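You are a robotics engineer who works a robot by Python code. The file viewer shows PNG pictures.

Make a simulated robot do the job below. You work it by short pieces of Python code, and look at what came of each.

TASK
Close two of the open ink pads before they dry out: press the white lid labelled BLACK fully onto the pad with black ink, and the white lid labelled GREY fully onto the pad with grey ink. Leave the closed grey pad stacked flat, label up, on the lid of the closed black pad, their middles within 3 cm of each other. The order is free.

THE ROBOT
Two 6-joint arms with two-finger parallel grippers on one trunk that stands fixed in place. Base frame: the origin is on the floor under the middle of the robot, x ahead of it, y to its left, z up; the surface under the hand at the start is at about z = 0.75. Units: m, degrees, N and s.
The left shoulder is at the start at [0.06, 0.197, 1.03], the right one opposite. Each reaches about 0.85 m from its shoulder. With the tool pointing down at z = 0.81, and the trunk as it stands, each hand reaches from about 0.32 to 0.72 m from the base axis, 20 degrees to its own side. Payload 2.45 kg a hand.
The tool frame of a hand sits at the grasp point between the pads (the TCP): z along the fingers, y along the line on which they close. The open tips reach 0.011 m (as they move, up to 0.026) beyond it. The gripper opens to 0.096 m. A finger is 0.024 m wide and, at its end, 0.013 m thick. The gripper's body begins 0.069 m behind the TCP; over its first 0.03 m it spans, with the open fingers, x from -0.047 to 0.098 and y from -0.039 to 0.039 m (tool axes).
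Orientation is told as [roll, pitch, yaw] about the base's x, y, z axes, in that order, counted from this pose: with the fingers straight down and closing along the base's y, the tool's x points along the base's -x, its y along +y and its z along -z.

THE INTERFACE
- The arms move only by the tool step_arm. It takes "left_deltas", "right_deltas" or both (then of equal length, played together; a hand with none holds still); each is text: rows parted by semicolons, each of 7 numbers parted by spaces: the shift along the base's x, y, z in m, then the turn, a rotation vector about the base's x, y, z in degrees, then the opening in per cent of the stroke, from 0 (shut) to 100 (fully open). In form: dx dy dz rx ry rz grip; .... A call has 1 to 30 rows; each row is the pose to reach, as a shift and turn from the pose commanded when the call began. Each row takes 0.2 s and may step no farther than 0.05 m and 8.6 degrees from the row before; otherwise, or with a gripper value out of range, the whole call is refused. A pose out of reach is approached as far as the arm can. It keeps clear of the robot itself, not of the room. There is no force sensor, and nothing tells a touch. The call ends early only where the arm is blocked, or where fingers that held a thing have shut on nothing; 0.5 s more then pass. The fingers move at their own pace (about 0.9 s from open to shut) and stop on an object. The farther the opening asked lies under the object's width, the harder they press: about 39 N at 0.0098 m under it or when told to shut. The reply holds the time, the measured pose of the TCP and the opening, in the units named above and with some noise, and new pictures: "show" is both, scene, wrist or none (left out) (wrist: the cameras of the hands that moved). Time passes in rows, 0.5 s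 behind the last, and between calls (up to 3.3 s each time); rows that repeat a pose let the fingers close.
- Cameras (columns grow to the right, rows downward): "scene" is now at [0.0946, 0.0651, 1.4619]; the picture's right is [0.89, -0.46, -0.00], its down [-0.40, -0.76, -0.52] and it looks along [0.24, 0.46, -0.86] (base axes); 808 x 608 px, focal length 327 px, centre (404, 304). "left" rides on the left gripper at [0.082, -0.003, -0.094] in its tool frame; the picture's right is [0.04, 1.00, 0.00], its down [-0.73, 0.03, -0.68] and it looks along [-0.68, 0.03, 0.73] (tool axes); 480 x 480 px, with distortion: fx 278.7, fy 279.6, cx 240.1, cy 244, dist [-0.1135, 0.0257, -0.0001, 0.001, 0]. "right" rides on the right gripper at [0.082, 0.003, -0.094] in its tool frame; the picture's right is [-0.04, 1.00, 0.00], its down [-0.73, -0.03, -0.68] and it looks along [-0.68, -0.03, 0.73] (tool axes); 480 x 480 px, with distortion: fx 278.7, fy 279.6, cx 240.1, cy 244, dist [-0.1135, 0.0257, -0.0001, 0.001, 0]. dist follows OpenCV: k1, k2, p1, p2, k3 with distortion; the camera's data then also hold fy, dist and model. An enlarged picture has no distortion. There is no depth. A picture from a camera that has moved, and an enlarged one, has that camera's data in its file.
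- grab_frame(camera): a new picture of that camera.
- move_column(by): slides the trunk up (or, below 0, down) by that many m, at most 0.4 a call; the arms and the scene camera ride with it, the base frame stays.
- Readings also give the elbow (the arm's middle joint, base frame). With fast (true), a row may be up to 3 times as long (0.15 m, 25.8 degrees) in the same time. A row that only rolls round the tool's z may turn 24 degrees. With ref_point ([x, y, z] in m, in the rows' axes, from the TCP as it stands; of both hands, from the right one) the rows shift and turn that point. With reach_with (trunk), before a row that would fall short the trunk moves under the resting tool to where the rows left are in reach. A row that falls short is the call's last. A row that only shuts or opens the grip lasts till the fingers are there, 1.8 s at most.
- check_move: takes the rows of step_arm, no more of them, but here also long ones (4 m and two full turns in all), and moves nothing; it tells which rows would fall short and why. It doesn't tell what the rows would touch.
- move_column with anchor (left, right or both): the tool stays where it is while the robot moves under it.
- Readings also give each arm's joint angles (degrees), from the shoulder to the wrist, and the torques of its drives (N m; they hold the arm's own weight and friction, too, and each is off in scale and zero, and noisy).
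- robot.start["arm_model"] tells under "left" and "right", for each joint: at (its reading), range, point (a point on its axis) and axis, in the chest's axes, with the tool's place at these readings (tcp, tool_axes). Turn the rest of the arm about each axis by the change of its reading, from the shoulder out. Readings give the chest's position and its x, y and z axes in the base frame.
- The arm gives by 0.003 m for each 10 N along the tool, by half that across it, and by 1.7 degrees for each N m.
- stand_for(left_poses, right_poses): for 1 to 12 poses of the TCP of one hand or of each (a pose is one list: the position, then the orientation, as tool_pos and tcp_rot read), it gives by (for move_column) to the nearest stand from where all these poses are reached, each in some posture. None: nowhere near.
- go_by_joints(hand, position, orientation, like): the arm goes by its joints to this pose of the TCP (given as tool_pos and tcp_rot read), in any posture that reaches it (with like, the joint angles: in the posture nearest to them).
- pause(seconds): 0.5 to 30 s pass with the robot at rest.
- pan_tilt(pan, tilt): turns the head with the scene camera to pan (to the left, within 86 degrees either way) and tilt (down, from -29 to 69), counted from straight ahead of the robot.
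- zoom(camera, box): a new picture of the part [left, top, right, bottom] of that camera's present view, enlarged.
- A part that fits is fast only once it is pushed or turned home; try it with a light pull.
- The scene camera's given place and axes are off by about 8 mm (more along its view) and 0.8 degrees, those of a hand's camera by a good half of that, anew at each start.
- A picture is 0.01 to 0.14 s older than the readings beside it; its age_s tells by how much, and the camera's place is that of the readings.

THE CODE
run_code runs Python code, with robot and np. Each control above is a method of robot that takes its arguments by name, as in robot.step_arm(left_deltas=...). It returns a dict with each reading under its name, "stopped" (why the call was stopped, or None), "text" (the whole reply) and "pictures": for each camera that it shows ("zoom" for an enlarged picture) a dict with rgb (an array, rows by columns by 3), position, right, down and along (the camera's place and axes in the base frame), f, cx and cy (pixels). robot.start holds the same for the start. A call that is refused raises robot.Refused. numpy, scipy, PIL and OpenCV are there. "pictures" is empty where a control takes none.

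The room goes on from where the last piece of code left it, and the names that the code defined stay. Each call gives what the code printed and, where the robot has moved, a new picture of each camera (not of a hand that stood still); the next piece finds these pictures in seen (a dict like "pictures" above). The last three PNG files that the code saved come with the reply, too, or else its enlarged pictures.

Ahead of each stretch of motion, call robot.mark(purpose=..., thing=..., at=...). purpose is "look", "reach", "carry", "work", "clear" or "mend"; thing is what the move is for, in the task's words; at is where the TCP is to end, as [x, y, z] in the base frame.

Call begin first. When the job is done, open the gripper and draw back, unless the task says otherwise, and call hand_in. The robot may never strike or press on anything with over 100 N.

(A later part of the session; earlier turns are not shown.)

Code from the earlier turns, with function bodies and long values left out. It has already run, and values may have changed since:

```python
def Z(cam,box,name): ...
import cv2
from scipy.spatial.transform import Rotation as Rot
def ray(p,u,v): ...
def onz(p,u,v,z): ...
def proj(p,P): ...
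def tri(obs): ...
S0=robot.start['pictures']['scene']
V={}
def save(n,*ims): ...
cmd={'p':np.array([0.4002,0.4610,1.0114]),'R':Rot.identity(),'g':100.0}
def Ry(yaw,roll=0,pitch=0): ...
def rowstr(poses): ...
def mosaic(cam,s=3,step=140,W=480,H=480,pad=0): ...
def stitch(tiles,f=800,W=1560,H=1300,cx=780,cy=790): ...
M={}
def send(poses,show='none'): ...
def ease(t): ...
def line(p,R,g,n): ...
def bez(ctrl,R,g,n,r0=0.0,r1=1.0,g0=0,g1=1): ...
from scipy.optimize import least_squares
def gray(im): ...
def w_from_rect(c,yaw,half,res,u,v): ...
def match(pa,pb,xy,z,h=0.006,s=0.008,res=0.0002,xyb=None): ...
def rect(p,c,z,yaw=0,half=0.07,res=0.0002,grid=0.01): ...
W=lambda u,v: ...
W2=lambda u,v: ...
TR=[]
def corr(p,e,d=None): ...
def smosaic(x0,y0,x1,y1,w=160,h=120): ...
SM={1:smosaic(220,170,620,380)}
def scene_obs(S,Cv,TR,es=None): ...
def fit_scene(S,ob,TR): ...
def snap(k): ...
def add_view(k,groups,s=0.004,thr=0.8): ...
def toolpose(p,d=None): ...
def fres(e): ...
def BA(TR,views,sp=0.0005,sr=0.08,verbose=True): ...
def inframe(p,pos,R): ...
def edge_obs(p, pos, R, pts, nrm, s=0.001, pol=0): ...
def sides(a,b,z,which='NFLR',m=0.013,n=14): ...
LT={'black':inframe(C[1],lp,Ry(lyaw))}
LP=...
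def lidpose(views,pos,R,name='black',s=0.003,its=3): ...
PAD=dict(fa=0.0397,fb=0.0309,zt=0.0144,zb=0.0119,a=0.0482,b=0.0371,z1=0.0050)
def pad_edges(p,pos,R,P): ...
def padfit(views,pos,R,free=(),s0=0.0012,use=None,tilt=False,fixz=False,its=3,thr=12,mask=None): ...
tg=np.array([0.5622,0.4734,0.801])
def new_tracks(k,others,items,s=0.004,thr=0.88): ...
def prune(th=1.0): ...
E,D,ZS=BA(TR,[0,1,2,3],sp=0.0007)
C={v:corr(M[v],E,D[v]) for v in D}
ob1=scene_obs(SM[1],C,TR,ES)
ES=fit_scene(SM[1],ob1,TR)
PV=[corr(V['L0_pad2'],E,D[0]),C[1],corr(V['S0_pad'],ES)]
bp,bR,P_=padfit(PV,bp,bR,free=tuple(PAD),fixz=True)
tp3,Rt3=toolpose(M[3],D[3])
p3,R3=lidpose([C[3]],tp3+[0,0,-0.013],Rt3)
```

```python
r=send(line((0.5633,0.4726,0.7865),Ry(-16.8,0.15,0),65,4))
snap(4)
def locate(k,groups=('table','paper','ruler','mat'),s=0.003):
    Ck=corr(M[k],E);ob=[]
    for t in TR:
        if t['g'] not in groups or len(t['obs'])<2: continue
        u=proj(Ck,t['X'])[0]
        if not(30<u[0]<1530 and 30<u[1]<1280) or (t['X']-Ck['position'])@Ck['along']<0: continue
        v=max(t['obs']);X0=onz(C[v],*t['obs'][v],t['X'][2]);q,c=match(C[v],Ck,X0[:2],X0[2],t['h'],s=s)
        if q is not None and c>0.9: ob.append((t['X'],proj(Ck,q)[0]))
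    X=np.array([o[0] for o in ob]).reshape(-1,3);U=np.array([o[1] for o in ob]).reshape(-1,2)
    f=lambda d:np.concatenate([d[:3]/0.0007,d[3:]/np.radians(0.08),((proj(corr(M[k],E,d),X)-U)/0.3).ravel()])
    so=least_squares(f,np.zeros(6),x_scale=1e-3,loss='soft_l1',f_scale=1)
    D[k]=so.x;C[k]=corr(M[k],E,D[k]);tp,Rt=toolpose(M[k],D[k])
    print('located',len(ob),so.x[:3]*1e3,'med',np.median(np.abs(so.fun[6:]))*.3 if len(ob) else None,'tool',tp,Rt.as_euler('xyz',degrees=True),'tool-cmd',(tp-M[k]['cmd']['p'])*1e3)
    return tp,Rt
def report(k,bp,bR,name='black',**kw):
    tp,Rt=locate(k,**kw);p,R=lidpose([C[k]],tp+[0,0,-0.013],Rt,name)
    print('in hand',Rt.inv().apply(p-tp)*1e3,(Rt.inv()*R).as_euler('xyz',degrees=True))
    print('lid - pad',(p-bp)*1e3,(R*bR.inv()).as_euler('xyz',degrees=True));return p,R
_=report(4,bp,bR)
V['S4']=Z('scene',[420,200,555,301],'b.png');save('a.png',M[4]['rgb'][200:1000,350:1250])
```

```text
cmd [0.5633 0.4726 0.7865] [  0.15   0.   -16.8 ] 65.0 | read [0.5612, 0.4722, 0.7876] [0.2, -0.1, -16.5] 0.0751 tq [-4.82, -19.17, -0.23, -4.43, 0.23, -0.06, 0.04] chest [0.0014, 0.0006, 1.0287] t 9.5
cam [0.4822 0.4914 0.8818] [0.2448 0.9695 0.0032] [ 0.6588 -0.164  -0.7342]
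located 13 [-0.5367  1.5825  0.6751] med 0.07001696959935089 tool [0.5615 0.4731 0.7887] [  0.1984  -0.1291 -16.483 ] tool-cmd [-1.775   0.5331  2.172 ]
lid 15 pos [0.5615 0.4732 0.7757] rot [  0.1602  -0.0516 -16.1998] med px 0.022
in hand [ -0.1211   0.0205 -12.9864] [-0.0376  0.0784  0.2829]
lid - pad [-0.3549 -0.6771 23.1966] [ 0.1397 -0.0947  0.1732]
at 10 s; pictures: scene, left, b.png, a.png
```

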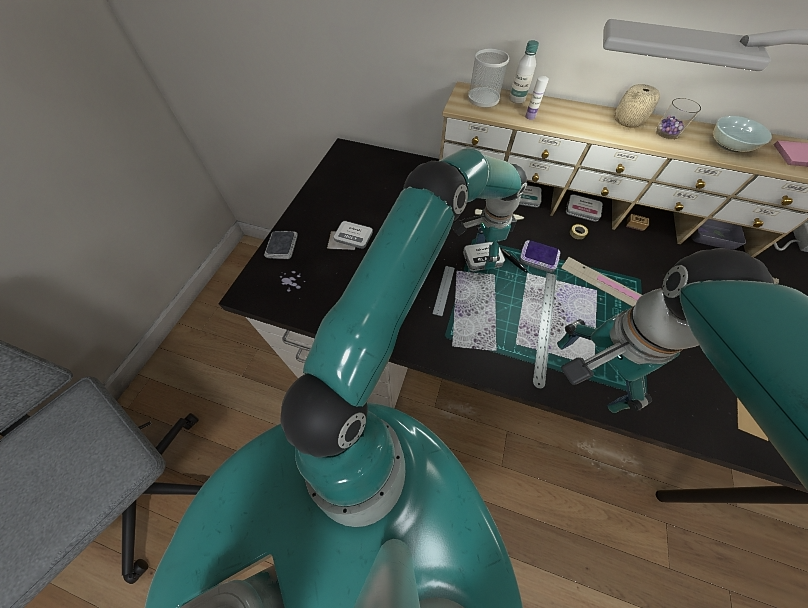

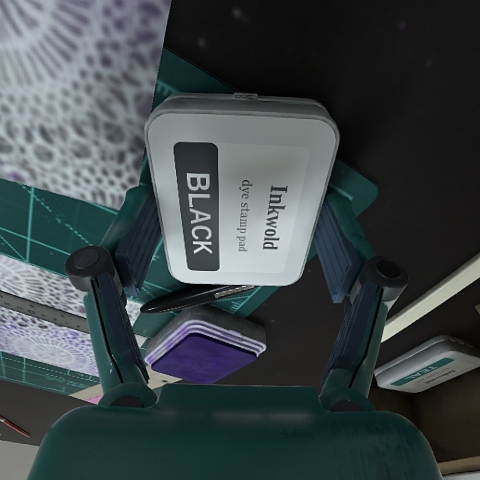

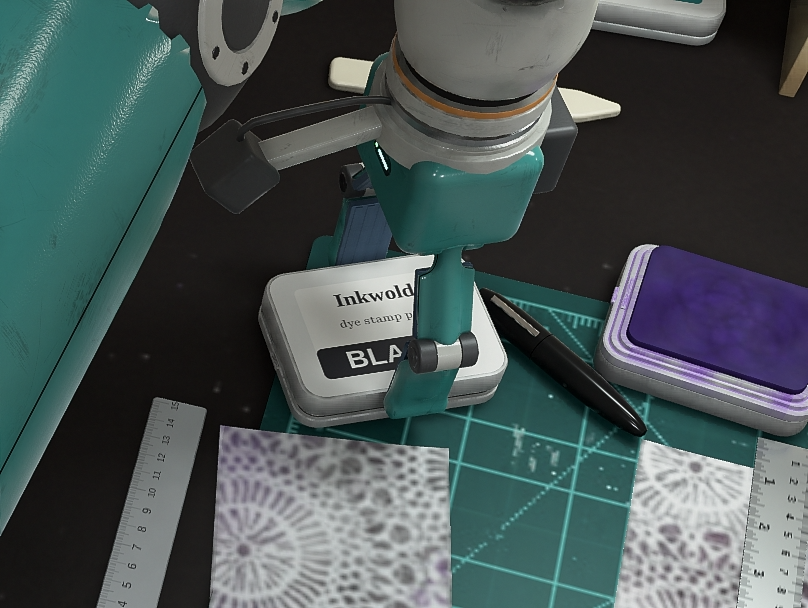

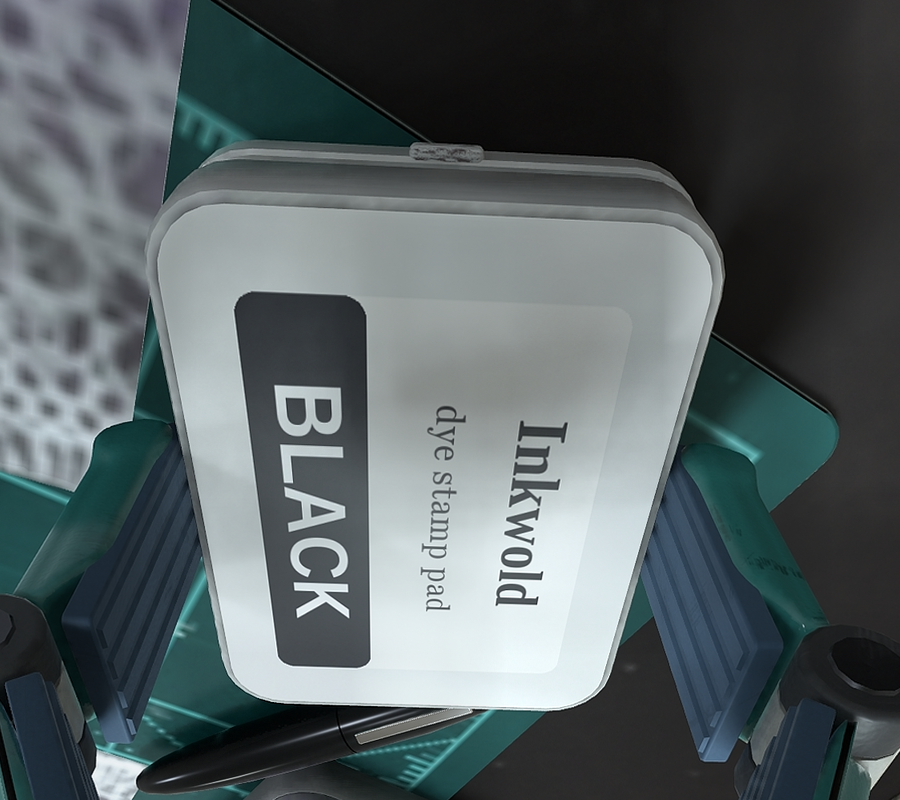

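```python
robot.mark(purpose='work',thing='press the BLACK lid home on the black pad',at=[0.562,0.474,0.783])
Rg=Ry(-16.9,0.05,0)
r=send([((0.5635,0.4731,z),Rg,65) for z in (0.7850,0.7825,0.7795,0.7765,0.7745)])
snap(5);_=report(5,bp,bR)
V['S5']=Z('scene',[420,200,555,301],'b.png');save('a.png',M[5]['rgb'][200:1000,350:1250])
```

```text
cmd [0.5635 0.4731 0.7745] [  0.05   0.   -16.9 ] 65 | read [0.5633, 0.4733, 0.783] [0.1, 0.0, -17.0] 0.0751 tq [-3.26, -11.14, -0.34, -2.22, 0.61, -0.54, 0.0] chest [-0.0007, 0.0003, 1.0273] t 10.7
cam [0.4823 0.4955 0.8761] [0.2545 0.9671 0.0028] [ 0.6579 -0.171  -0.7334]
located 12 [-0.0807 -0.7925  1.495 ] med 0.11691663507522776 tool [0.5618 0.4741 0.7838] [  0.144   -0.1055 -16.9998] tool-cmd [-1.6643  0.9644  9.2548]
lid 15 pos [0.5618 0.4741 0.7708] rot [  0.1044  -0.0229 -16.7198] med px 0.022
in hand [ -0.1126   0.0209 -12.9614] [-0.0391  0.0834  0.2798]
lid - pad [-0.0439  0.2425 18.3045] [ 0.0942 -0.0513 -0.3468]
at 11 s; pictures: scene, left, b.png, a.png
```

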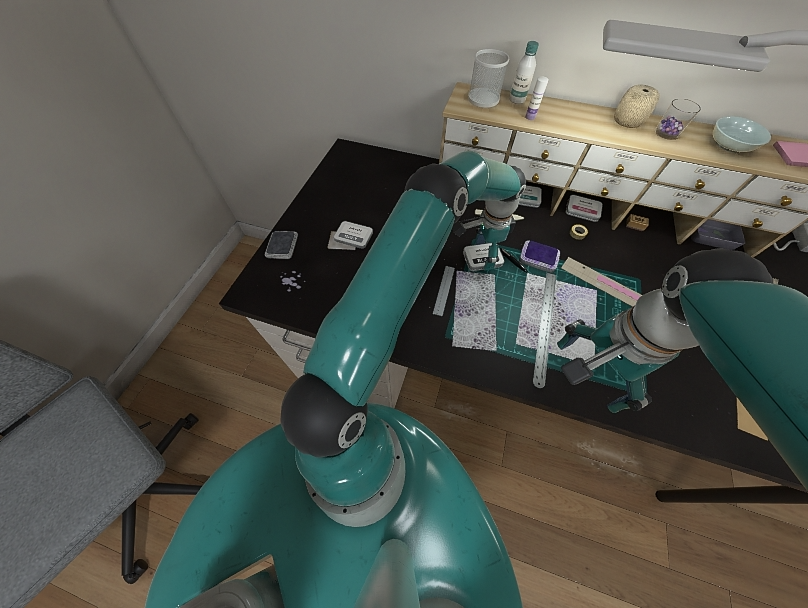

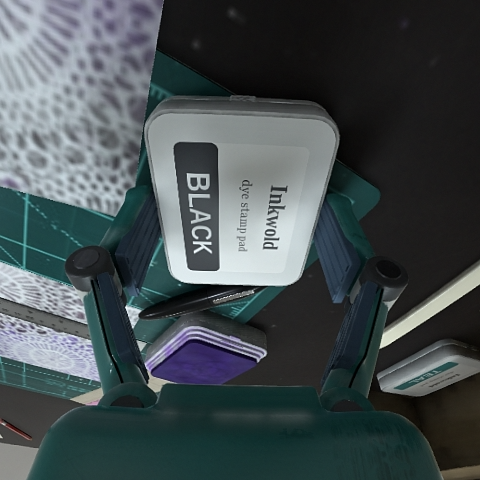

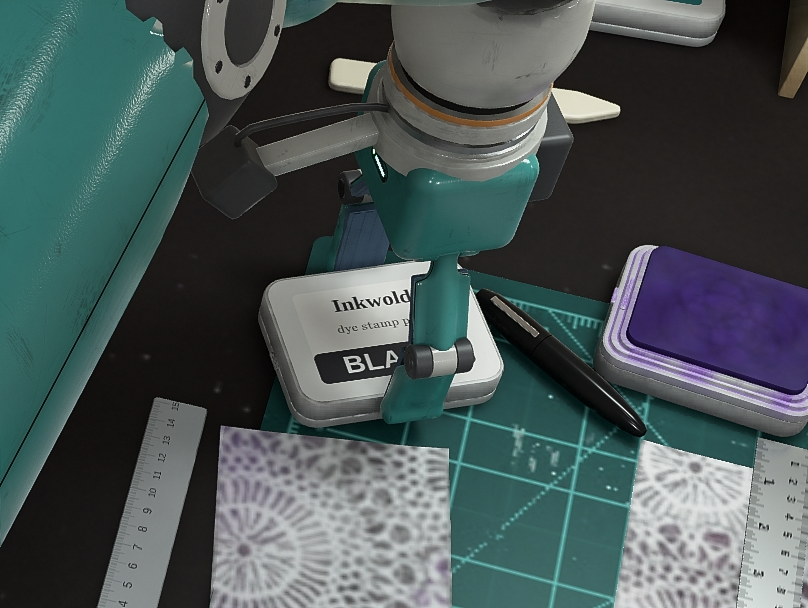

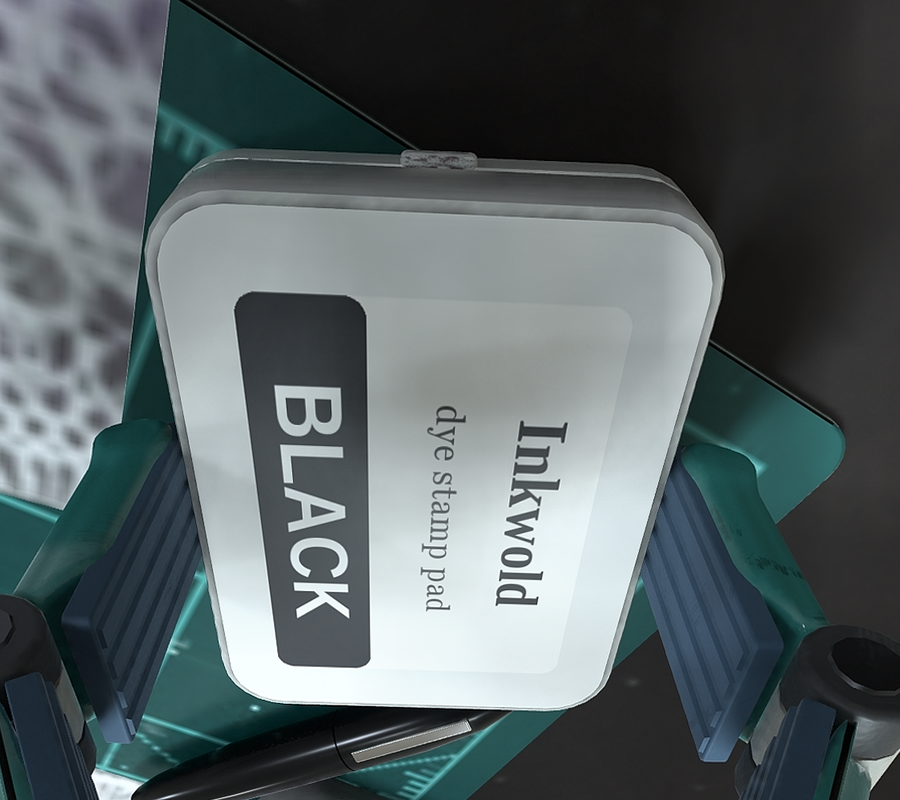

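```python
r=send([((0.5635,0.4731,z),Rg,65) for z in (0.7715,0.7685,0.7670)])
snap(6);_=report(6,bp,bR)
V['S6']=Z('scene',[450,225,520,278],'b.png');save('a.png',M[6]['rgb'][200:1000,350:1250])
```

```text
cmd [0.5635 0.4731 0.767 ] [  0.05   0.   -16.9 ] 65 | read [0.5635, 0.4732, 0.7826] [0.3, -0.2, -17.0] 0.0751 tq [-1.22, -5.28, -0.16, 0.75, 0.43, -0.96, 0.03] chest [-0.0023, -0.0019, 1.0287] t 11.5
cam [0.4817 0.4933 0.8756] [0.2543 0.9671 0.0059] [ 0.6604 -0.1693 -0.7316]
located 13 [0.3356 1.0402 1.4372] med 0.10902905216082104 tool [0.562  0.4739 0.7834] [  0.2925  -0.2637 -16.9432] tool-cmd [-1.5093  0.8333 16.4336]
lid 15 pos [0.5619 0.4741 0.7707] rot [  0.0331  -0.0633 -16.7306] med px 0.022
in hand [ -0.1465   0.0702 -12.7444] [-0.2584  0.2014  0.2116]
lid - pad [ 0.1356  0.1893 18.2002] [ 0.0144 -0.07   -0.3575]
at 12 s; pictures: scene, b.png, a.png
```

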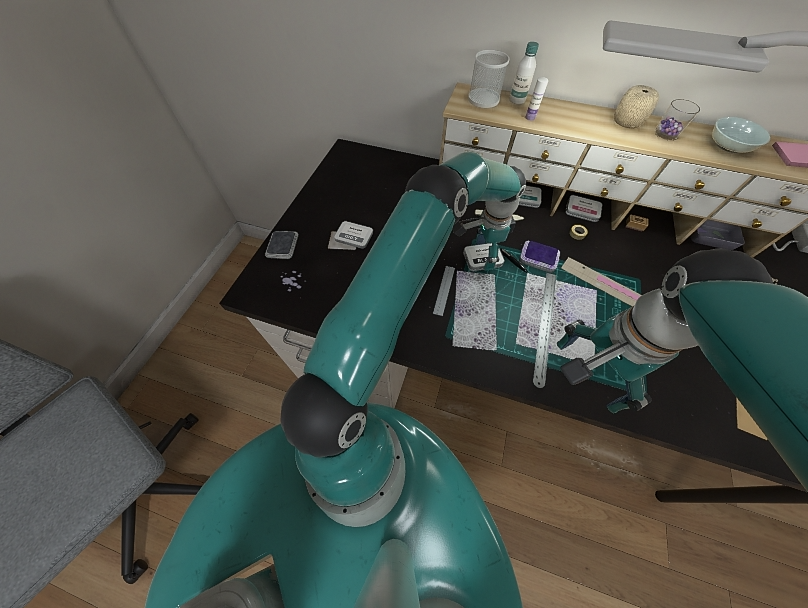

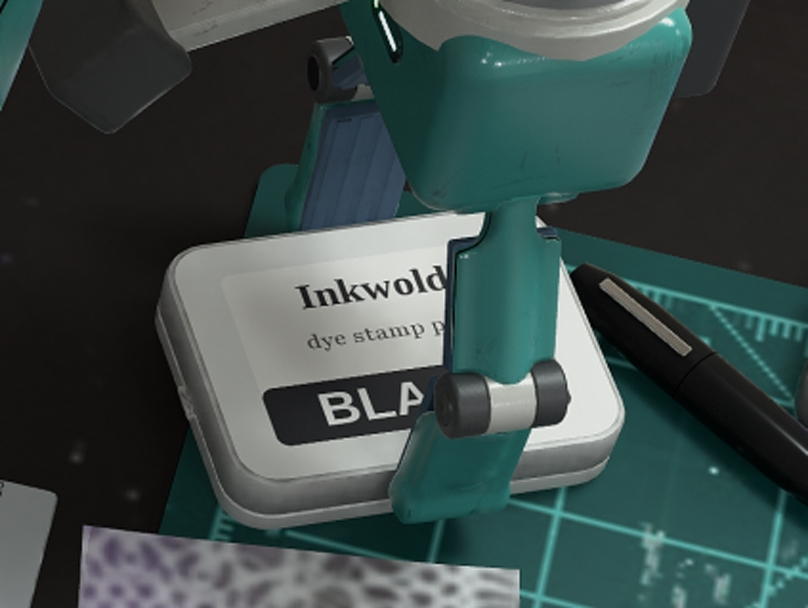

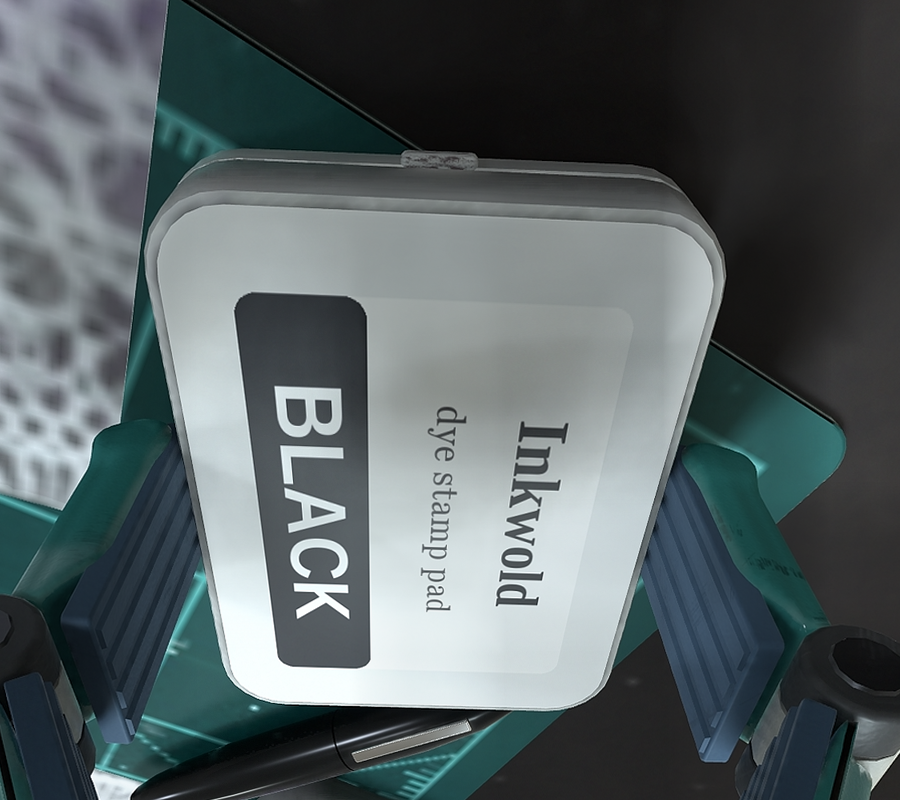

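```python
robot.mark(purpose='work',thing='light pull to check the BLACK lid holds',at=[0.562,0.474,0.791])
r=send(line((0.5630,0.4733,0.7915),Rg,65,5))
snap(7);_=report(7,bp,bR)
V['S7']=Z('scene',[450,225,520,278],'b.png');save('a.png',M[7]['rgb'][200:1000,350:1250])
```

```text
cmd [0.563  0.4733 0.7915] [  0.05   0.   -16.9 ] 65.0 | read [0.5619, 0.473, 0.7935] [0.2, -0.1, -17.0] 0.0751 tq [-4.75, -18.77, -0.38, -5.38, 0.31, 0.13, -0.02] chest [0.001, 0.0003, 1.0287] t 12.9
cam [0.4823 0.4947 0.8859] [0.2538 0.9672 0.0023] [ 0.6588 -0.1712 -0.7326]
located 12 [-0.4698 -0.7824  1.7677] med 0.08809729495939678 tool [0.5615 0.4734 0.7939] [  0.1949  -0.1291 -16.992 ] tool-cmd [-1.4893  0.054   2.3645]
lid 15 pos [0.5614 0.4735 0.7811] rot [ -0.1335   0.1568 -16.8006] med px 0.027
in hand [ -0.15     0.0323 -12.7393] [-0.3279  0.2865  0.1904]
lid - pad [-0.3937 -0.4372 28.6361] [-0.0834  0.1881 -0.4275]
at 13 s; pictures: scene, left, b.png, a.png
```

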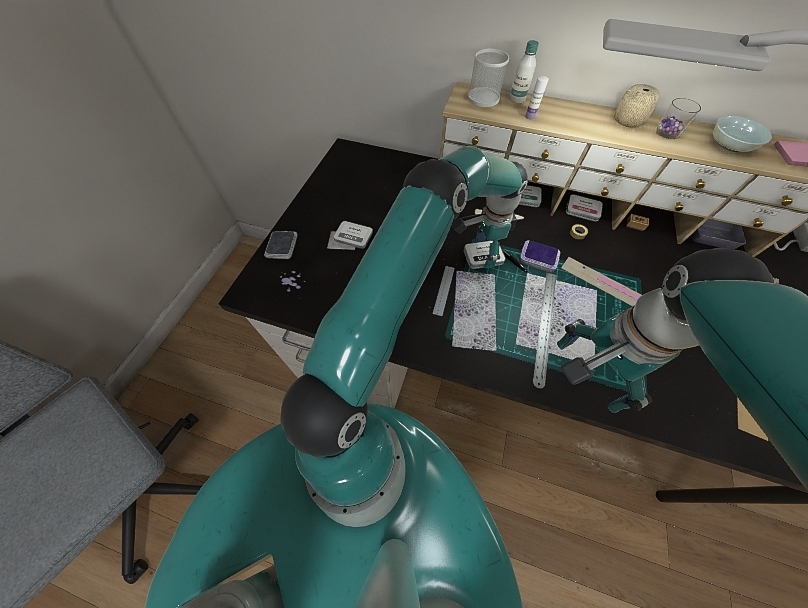

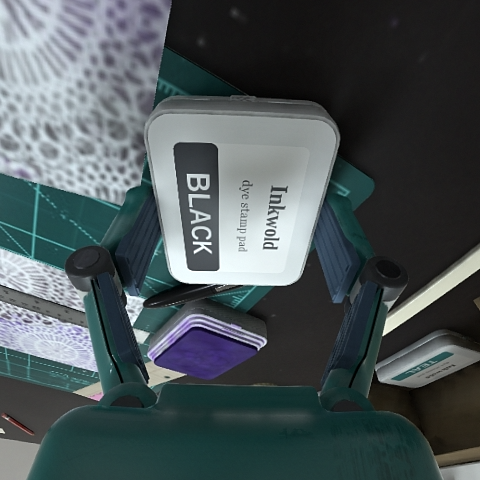

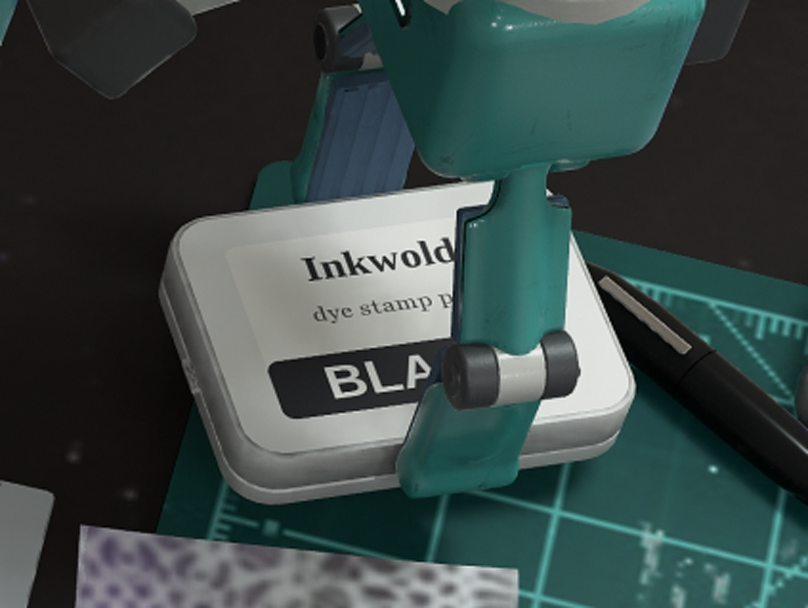

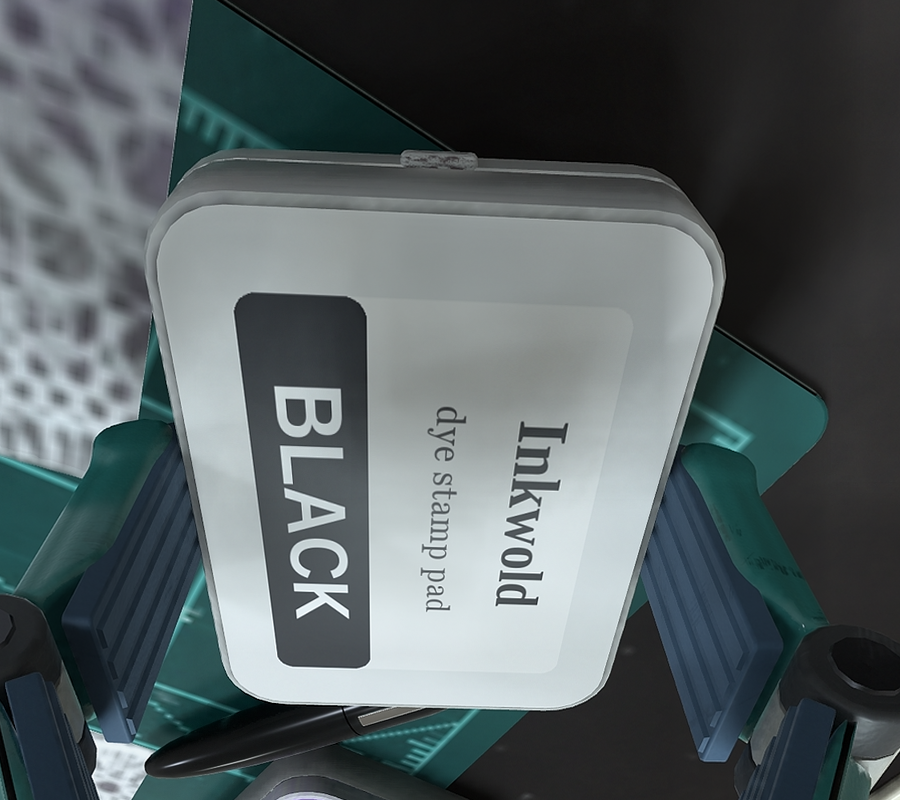

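```python
def tool_x(k,u,v,x):
    tp,Rt=toolpose(M[k],D[k]);q=inframe(C[k],tp,Rt);o,d=ray(q,u,v);return o+d*(x-o[0])/d[0]
for x in(-0.014,-0.016): print(tool_x(1,175,885,x),tool_x(2,321,835,x),tool_x(1,1352,928,x),tool_x(2,1221,863,x))
ob3=scene_obs(SM[3],C,[t if t['g']!='lid' else dict(t,obs={}) for t in TR],ES)
S3=corr(SM[3],ES)
res=np.array([proj(S3,TR[k]['X'])[0]-u for k,u in ob3]);print(len(ob3),np.median(res,0))
gl=onz(S3,667,316,0.761);gp=onz(S3,302,362,0.7638);print(gl,gp)
LT['g0']=LT['black'];LP['g0']=LP['black'][[0,1,2,3,4,5,6,7,8,9,13,14]]
glp,glR=lidpose([S3],gl,Ry(-49),'g0',s=0.006)
save('a.png',rect(S3,gl,0.7611,-49),rect(S3,gp,0.7638,61))
gp[2]=ZS['table'];gp,gR,_=padfit([S3],gp,Ry(61),fixz=True,s0=0.0015,thr=8)
save('b.png',rect(corr(seen['scene'],ES),(0.25,0.7),0.75,0,half=0.45,res=0.001,grid=0.05))
```

```text
[-0.014  -0.0607  0.0362] [-0.014  -0.0494  0.0286] [-0.014   0.0602  0.0368] [-0.014   0.0498  0.0281]
[-0.016  -0.0589  0.0379] [-0.016  -0.048   0.0305] [-0.016   0.0583  0.0384] [-0.016   0.0482  0.03  ]
18 [-0.012   0.1363]
[0.2769 0.7148 0.761 ] [0.0801 0.7722 0.7638]
lid 12 pos [0.2761 0.7149 0.7616] rot [ -0.7123   0.997  -45.0688] med px 0.025
pad 162 [0.0801 0.7727 0.7495] [ 0.     -0.0001 60.0807] med mm 0.06929921009512369 {}
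[(0, 'F', 'zt', 24, 0.09), (0, 'L', 'z1', 24, 0.08), (0, 'L', 'zt', 24, -0.13), (0, 'N', 'z1', 18, 0.02), (0, 'N', 'zb', 24, 0.08), (0, 'R', 'z1', 24, -0.0), (0, 'R', 'zb', 24, -0.02)]
at 13 s; pictures: a.png, b.png
```

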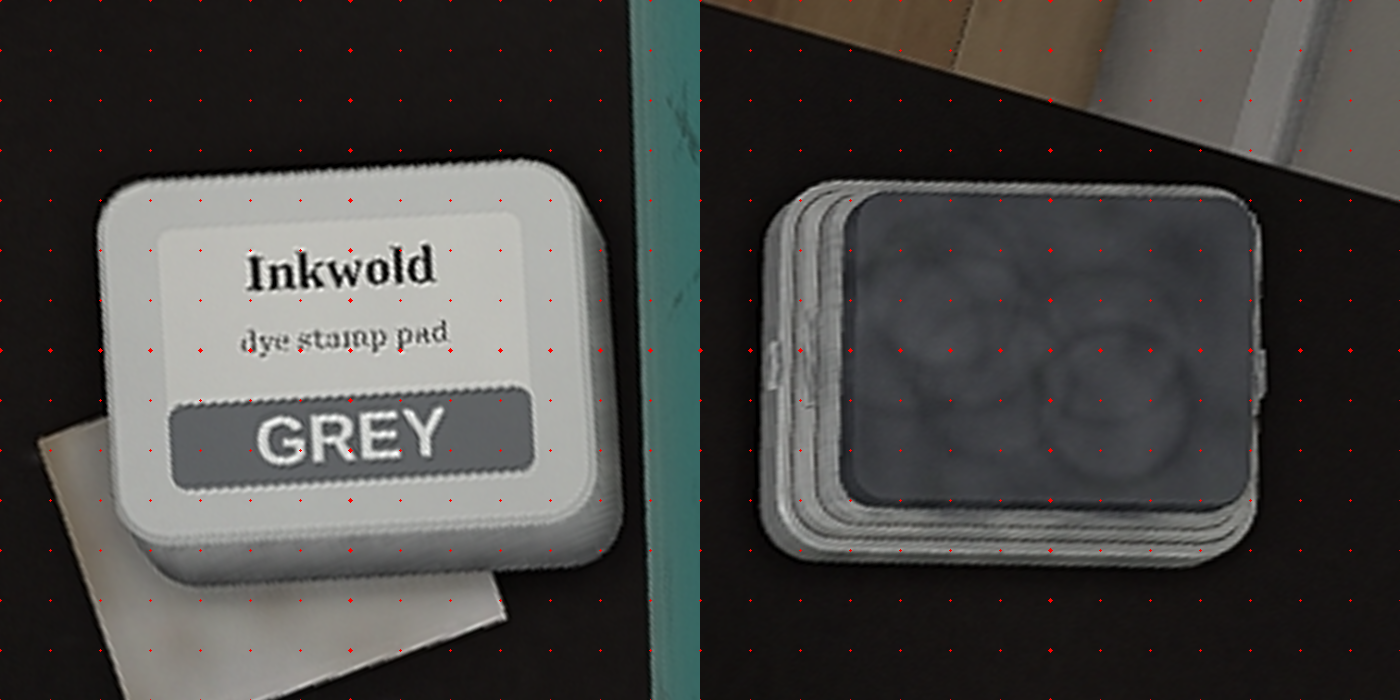

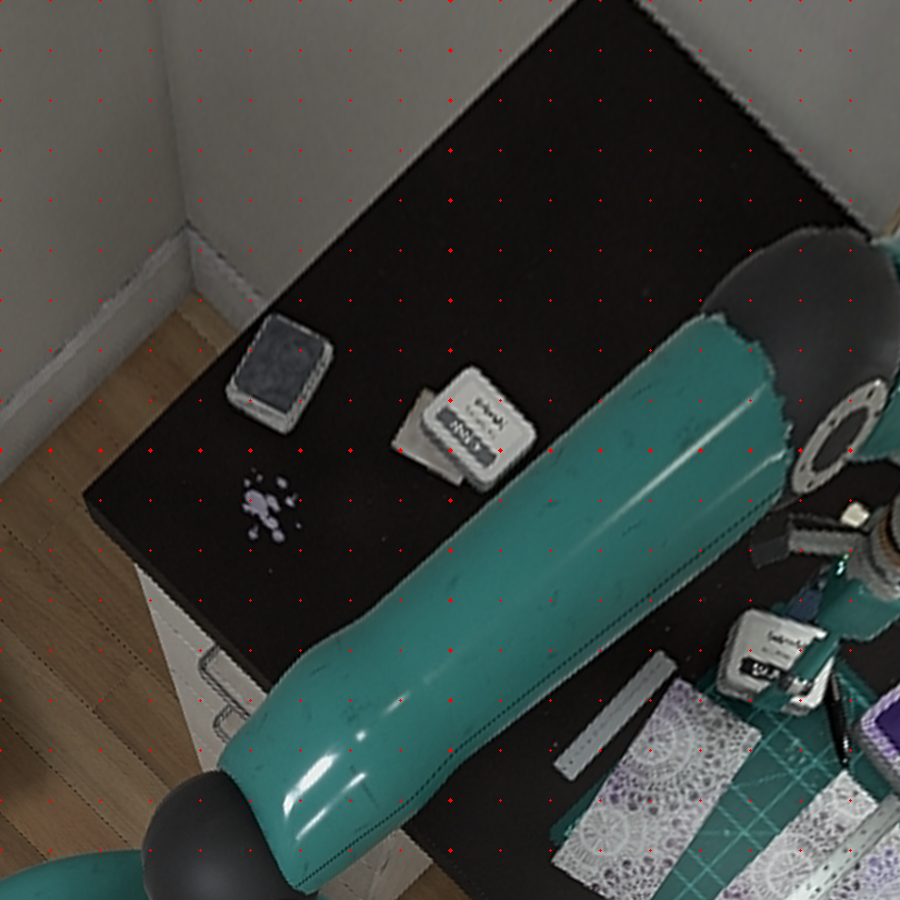

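```python
print(onz(S0,240,235,0),onz(S0,110,395,0))
r=robot.check_move(left_deltas=rowstr([((0.562,0.473,0.86),Ry(-17),100),((0.276,0.715,0.82),Ry(-45),100),((0.276,0.715,0.77),Ry(-45),65),((0.276,0.715,0.84),Ry(-45),65),((0.08,0.773,0.82),Ry(60),65),((0.08,0.773,0.762),Ry(60),65),((0.08,0.773,0.87),Ry(60),65),((0.562,0.473,0.86),Ry(-17),65)]))
print(r['text'])
assert 'every row is in reach' in r['text']
robot.mark(purpose='carry',thing='closed black pad back onto the mat',at=[0.562,0.474,0.783])
tg=np.array([0.5632,0.4733,0.7800])
r=send(line(tg,Rg,65,3))
robot.mark(purpose='clear',thing='closed black pad',at=[0.562,0.474,0.783])
r=send([(tg,Rg,100)])
assert r['left_grip_width']>0.09
robot.mark(purpose='reach',thing='white lid labelled GREY',at=[0.276,0.715,0.774])
tg=np.array([0.2763,0.7143,0.815])
r=send(bez([(0.5632,0.4733,0.92),(0.2763,0.7143,0.92),tg],Ry(-45.2),100,15,r0=0.2,r1=0.85))
snap(8);save('a.png',M[8]['rgb'])
V['S8']=Z('scene',[420,200,555,301],'b.png')
```

```text
[-0.1455  1.7286  0.    ] [-0.8833  1.0339  0.    ]
every row is in reach
cmd [0.5632 0.4733 0.78  ] [  0.05   0.   -16.9 ] 65.0 | read [0.5619, 0.4736, 0.7828] [0.3, -0.2, -17.0] 0.0751 tq [-4.26, -17.99, -0.31, -4.05, 0.07, 0.14, -0.01] chest [0.0008, 0.0001, 1.0288] t 13.9
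cmd [0.5632 0.4733 0.78  ] [  0.05   0.   -16.9 ] 100 | read [0.5612, 0.4747, 0.7813] [-0.3, 0.0, -16.9] 0.0957 tq [-4.87, -18.48, -0.18, -4.94, 0.29, 0.1, -0.03] chest [0.0009, 0.0002, 1.0287] t 14.7
Traceback (most recent call last):
  File "code24", line 13, in <module>
    r=send(bez([(0.5632,0.4733,0.92),(0.2763,0.7143,0.92),tg],Ry(-45.2),100,15,r0=0.2,r1=0.85))
  File "code8", line 17, in send
    r=robot.step_arm(left_deltas=rowstr(poses),show=show)
Refused: row 7 steps farther than a row can; nothing moved
at 15 s; pictures: scene, left
```

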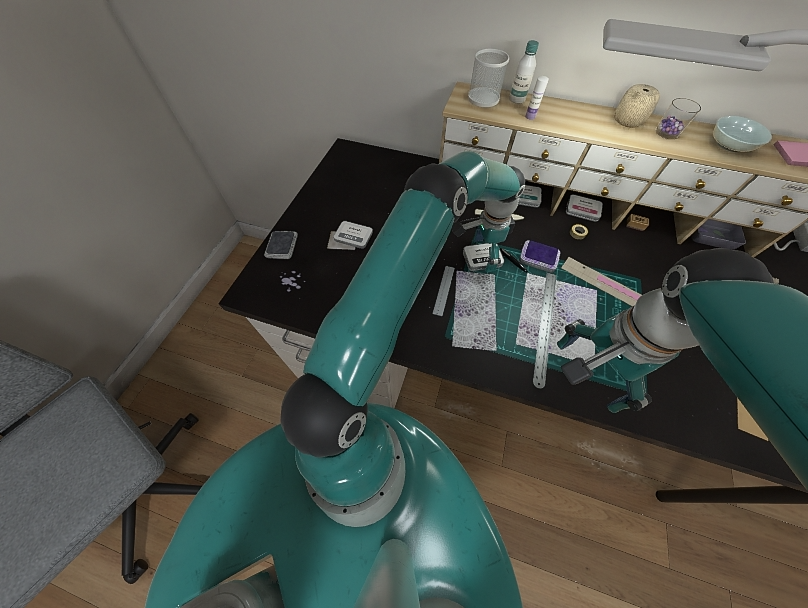

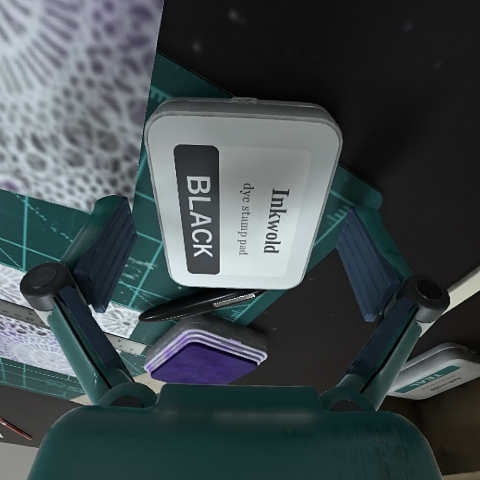

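```python
snap(8);blp,blR=report(8,bp,bR)
def okrows(rows,dm=0.047,am=8.0):
    P=[(cmd['p'],cmd['R'],0)]+rows
    return all(np.linalg.norm(np.array(b[0])-a[0])<dm and np.degrees((b[1]*a[1].inv()).magnitude())<am for a,b in zip(P,P[1:]))
def auto(ctrl,R,g,n,**k):
    while not okrows(bez(ctrl,R,g,n,**k)): n+=1
    print('rows',n);return bez(ctrl,R,g,n,**k)
robot.mark(purpose='reach',thing='white lid labelled GREY',at=[0.276,0.715,0.774])
tg=np.array([0.2763,0.7143,0.815])
r=send(auto([(0.5632,0.4733,0.92),(0.2763,0.7143,0.92),tg],Ry(-45.2),100,15,r0=0.2,r1=0.85))
snap(9);save('a.png',M[9]['rgb'])
V['S9']=Z('scene',[420,200,555,301],'b.png')
D[9]=np.zeros(6);C[9]=corr(M[9],E);tp9,Rt9=toolpose(M[9]);print('tool',tp9,Rt9.as_euler('xyz',degrees=True))
p9,R9=lidpose([C[9]],glp,glR,'g0',s=0.005)
print('rel',(p9-tp9)*1e3,(R9*Rt9.inv()).as_euler('xyz',degrees=True))
```

```text
cam [0.4812 0.4954 0.8749] [ 0.2529  0.9675 -0.0043] [ 0.6576 -0.1752 -0.7327]
located 11 [ 0.4919 -0.2484  0.4244] med 0.09531986487212407 tool [0.5612 0.474  0.7815] [ -0.1836  -0.1409 -16.9832] tool-cmd [-1.9872  0.7007  1.5162]
lid 15 pos [0.5613 0.4744 0.7709] rot [  0.0616  -0.0109 -16.8506] med px 0.022
in hand [ -0.02     0.4512 -10.5775] [0.2455 0.1296 0.133 ]
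lid - pad [-0.47    0.4991 18.4484] [ 0.0565 -0.0278 -0.4775]
rows 18
cmd [0.2763 0.7143 0.815 ] [  0.    0.  -45.2] 100.0 | read [0.2736, 0.7143, 0.8168] [0.0, 0.2, -45.3] 0.0957 tq [-1.62, -19.25, 0.0, -4.81, 0.17, -0.06, 0.05] chest [0.0007, 0.0002, 1.0287] t 18.7
cam [0.2142 0.7707 0.9122] [0.6828 0.7306 0.0005] [ 0.4931 -0.4603 -0.7382]
tool [0.2739 0.7151 0.8178] [  0.0154   0.3059 -45.3314]
lid 12 pos [0.2756 0.7151 0.7623] rot [ -0.715    1.2502 -45.1089] med px 0.011
rel [  1.697    0.0166 -55.5107] [0.1583 1.1832 0.2341]
at 19 s; pictures: scene, left, a.png, b.png
```

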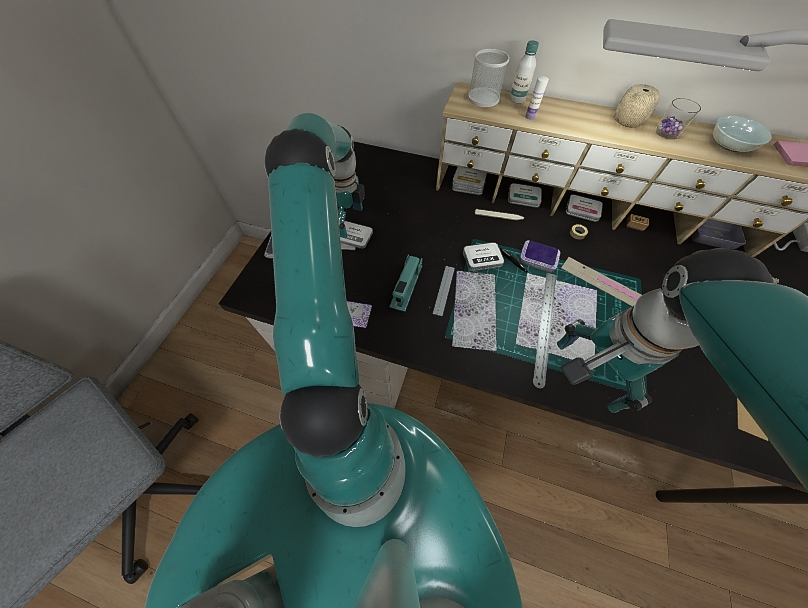

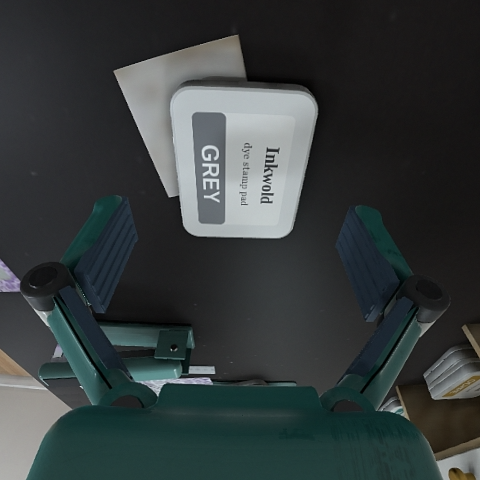

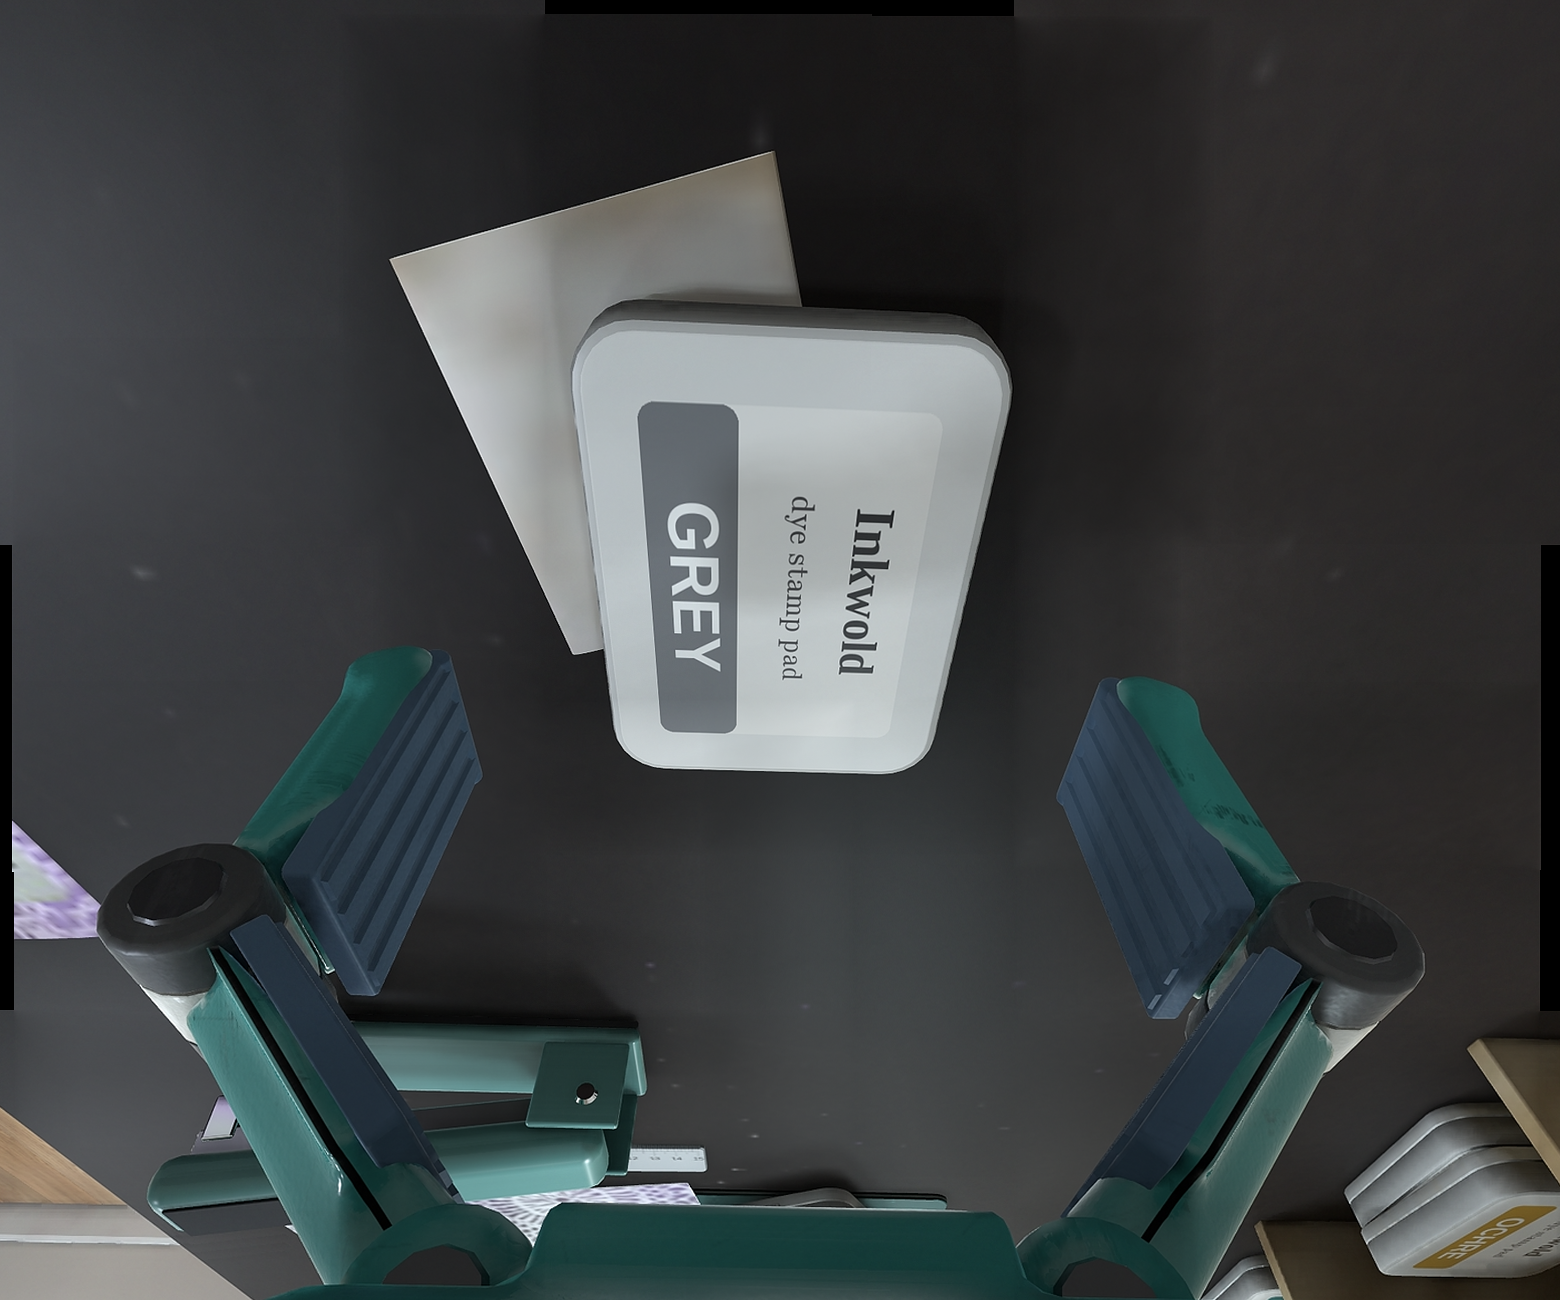

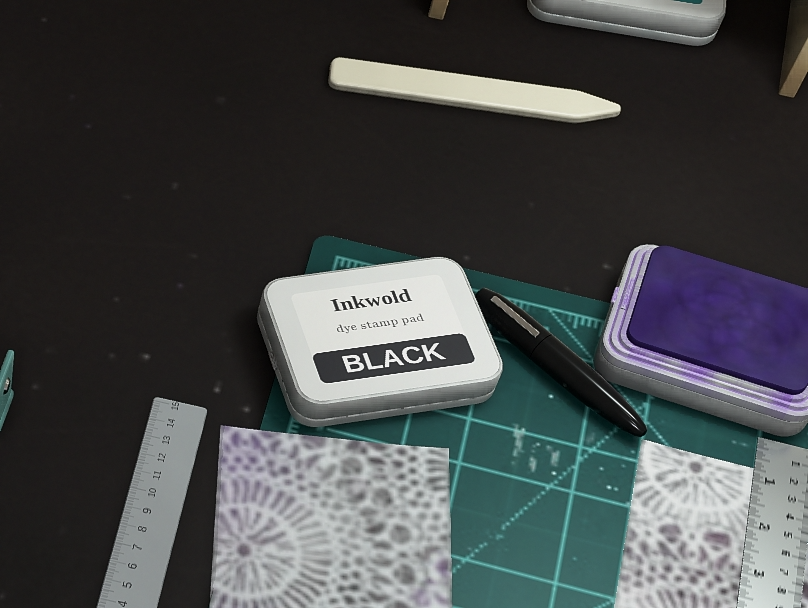

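```python
LT['grey']=inframe(C[9],p9,R9);LP['grey']=LP['black'].copy();LP['grey'][10,0]=-0.014;LP['grey'][12,0]=0.014
tg=np.array([0.2772,0.7146,0.7718]);Rg=Ry(-45.05,-0.6,1.05)
r=send(line(tg,Rg,100,5)+[(tg,Rg,65)])
snap(10);save('a.png',M[10]['rgb'])
def quick(k,name='grey'):
    D[k]=np.zeros(6);C[k]=corr(M[k],E);tp,Rt=toolpose(M[k]);print('tool',tp,Rt.as_euler('xyz',degrees=True),'tool-cmd',(tp-M[k]['cmd']['p'])*1e3)
    p,R=lidpose([C[k]],tp+[0,0,-0.013],Rt,name)
    print('in hand',Rt.inv().apply(p-tp)*1e3,(Rt.inv()*R).as_euler('xyz',degrees=True));return tp,Rt,p,R
tp,Rt,p,R=quick(10)
```

```text
cmd [0.2772 0.7146 0.7718] [ -0.6    1.05 -45.05] 65 | read [0.2771, 0.7152, 0.7719] [-0.5, 1.2, -45.3] 0.0753 tq [-1.65, -19.44, -0.28, -4.66, 0.31, 0.02, -0.02] chest [0.0007, 0.0003, 1.0287] t 20.7
cam [0.2167 0.7698 0.8695] [ 0.6812  0.732  -0.0093] [ 0.4806 -0.4569 -0.7485]
tool [0.2748 0.7146 0.7738] [ -0.5818   1.1673 -45.2257] tool-cmd [-2.4424  0.013   2.0203]
lid 15 pos [0.2752 0.714  0.7624] rot [ -0.41     1.2257 -45.0858] med px 0.016
in hand [  0.9475   0.0222 -11.4502] [0.1689 0.0569 0.1405]
at 21 s; pictures: scene, left, a.png
```

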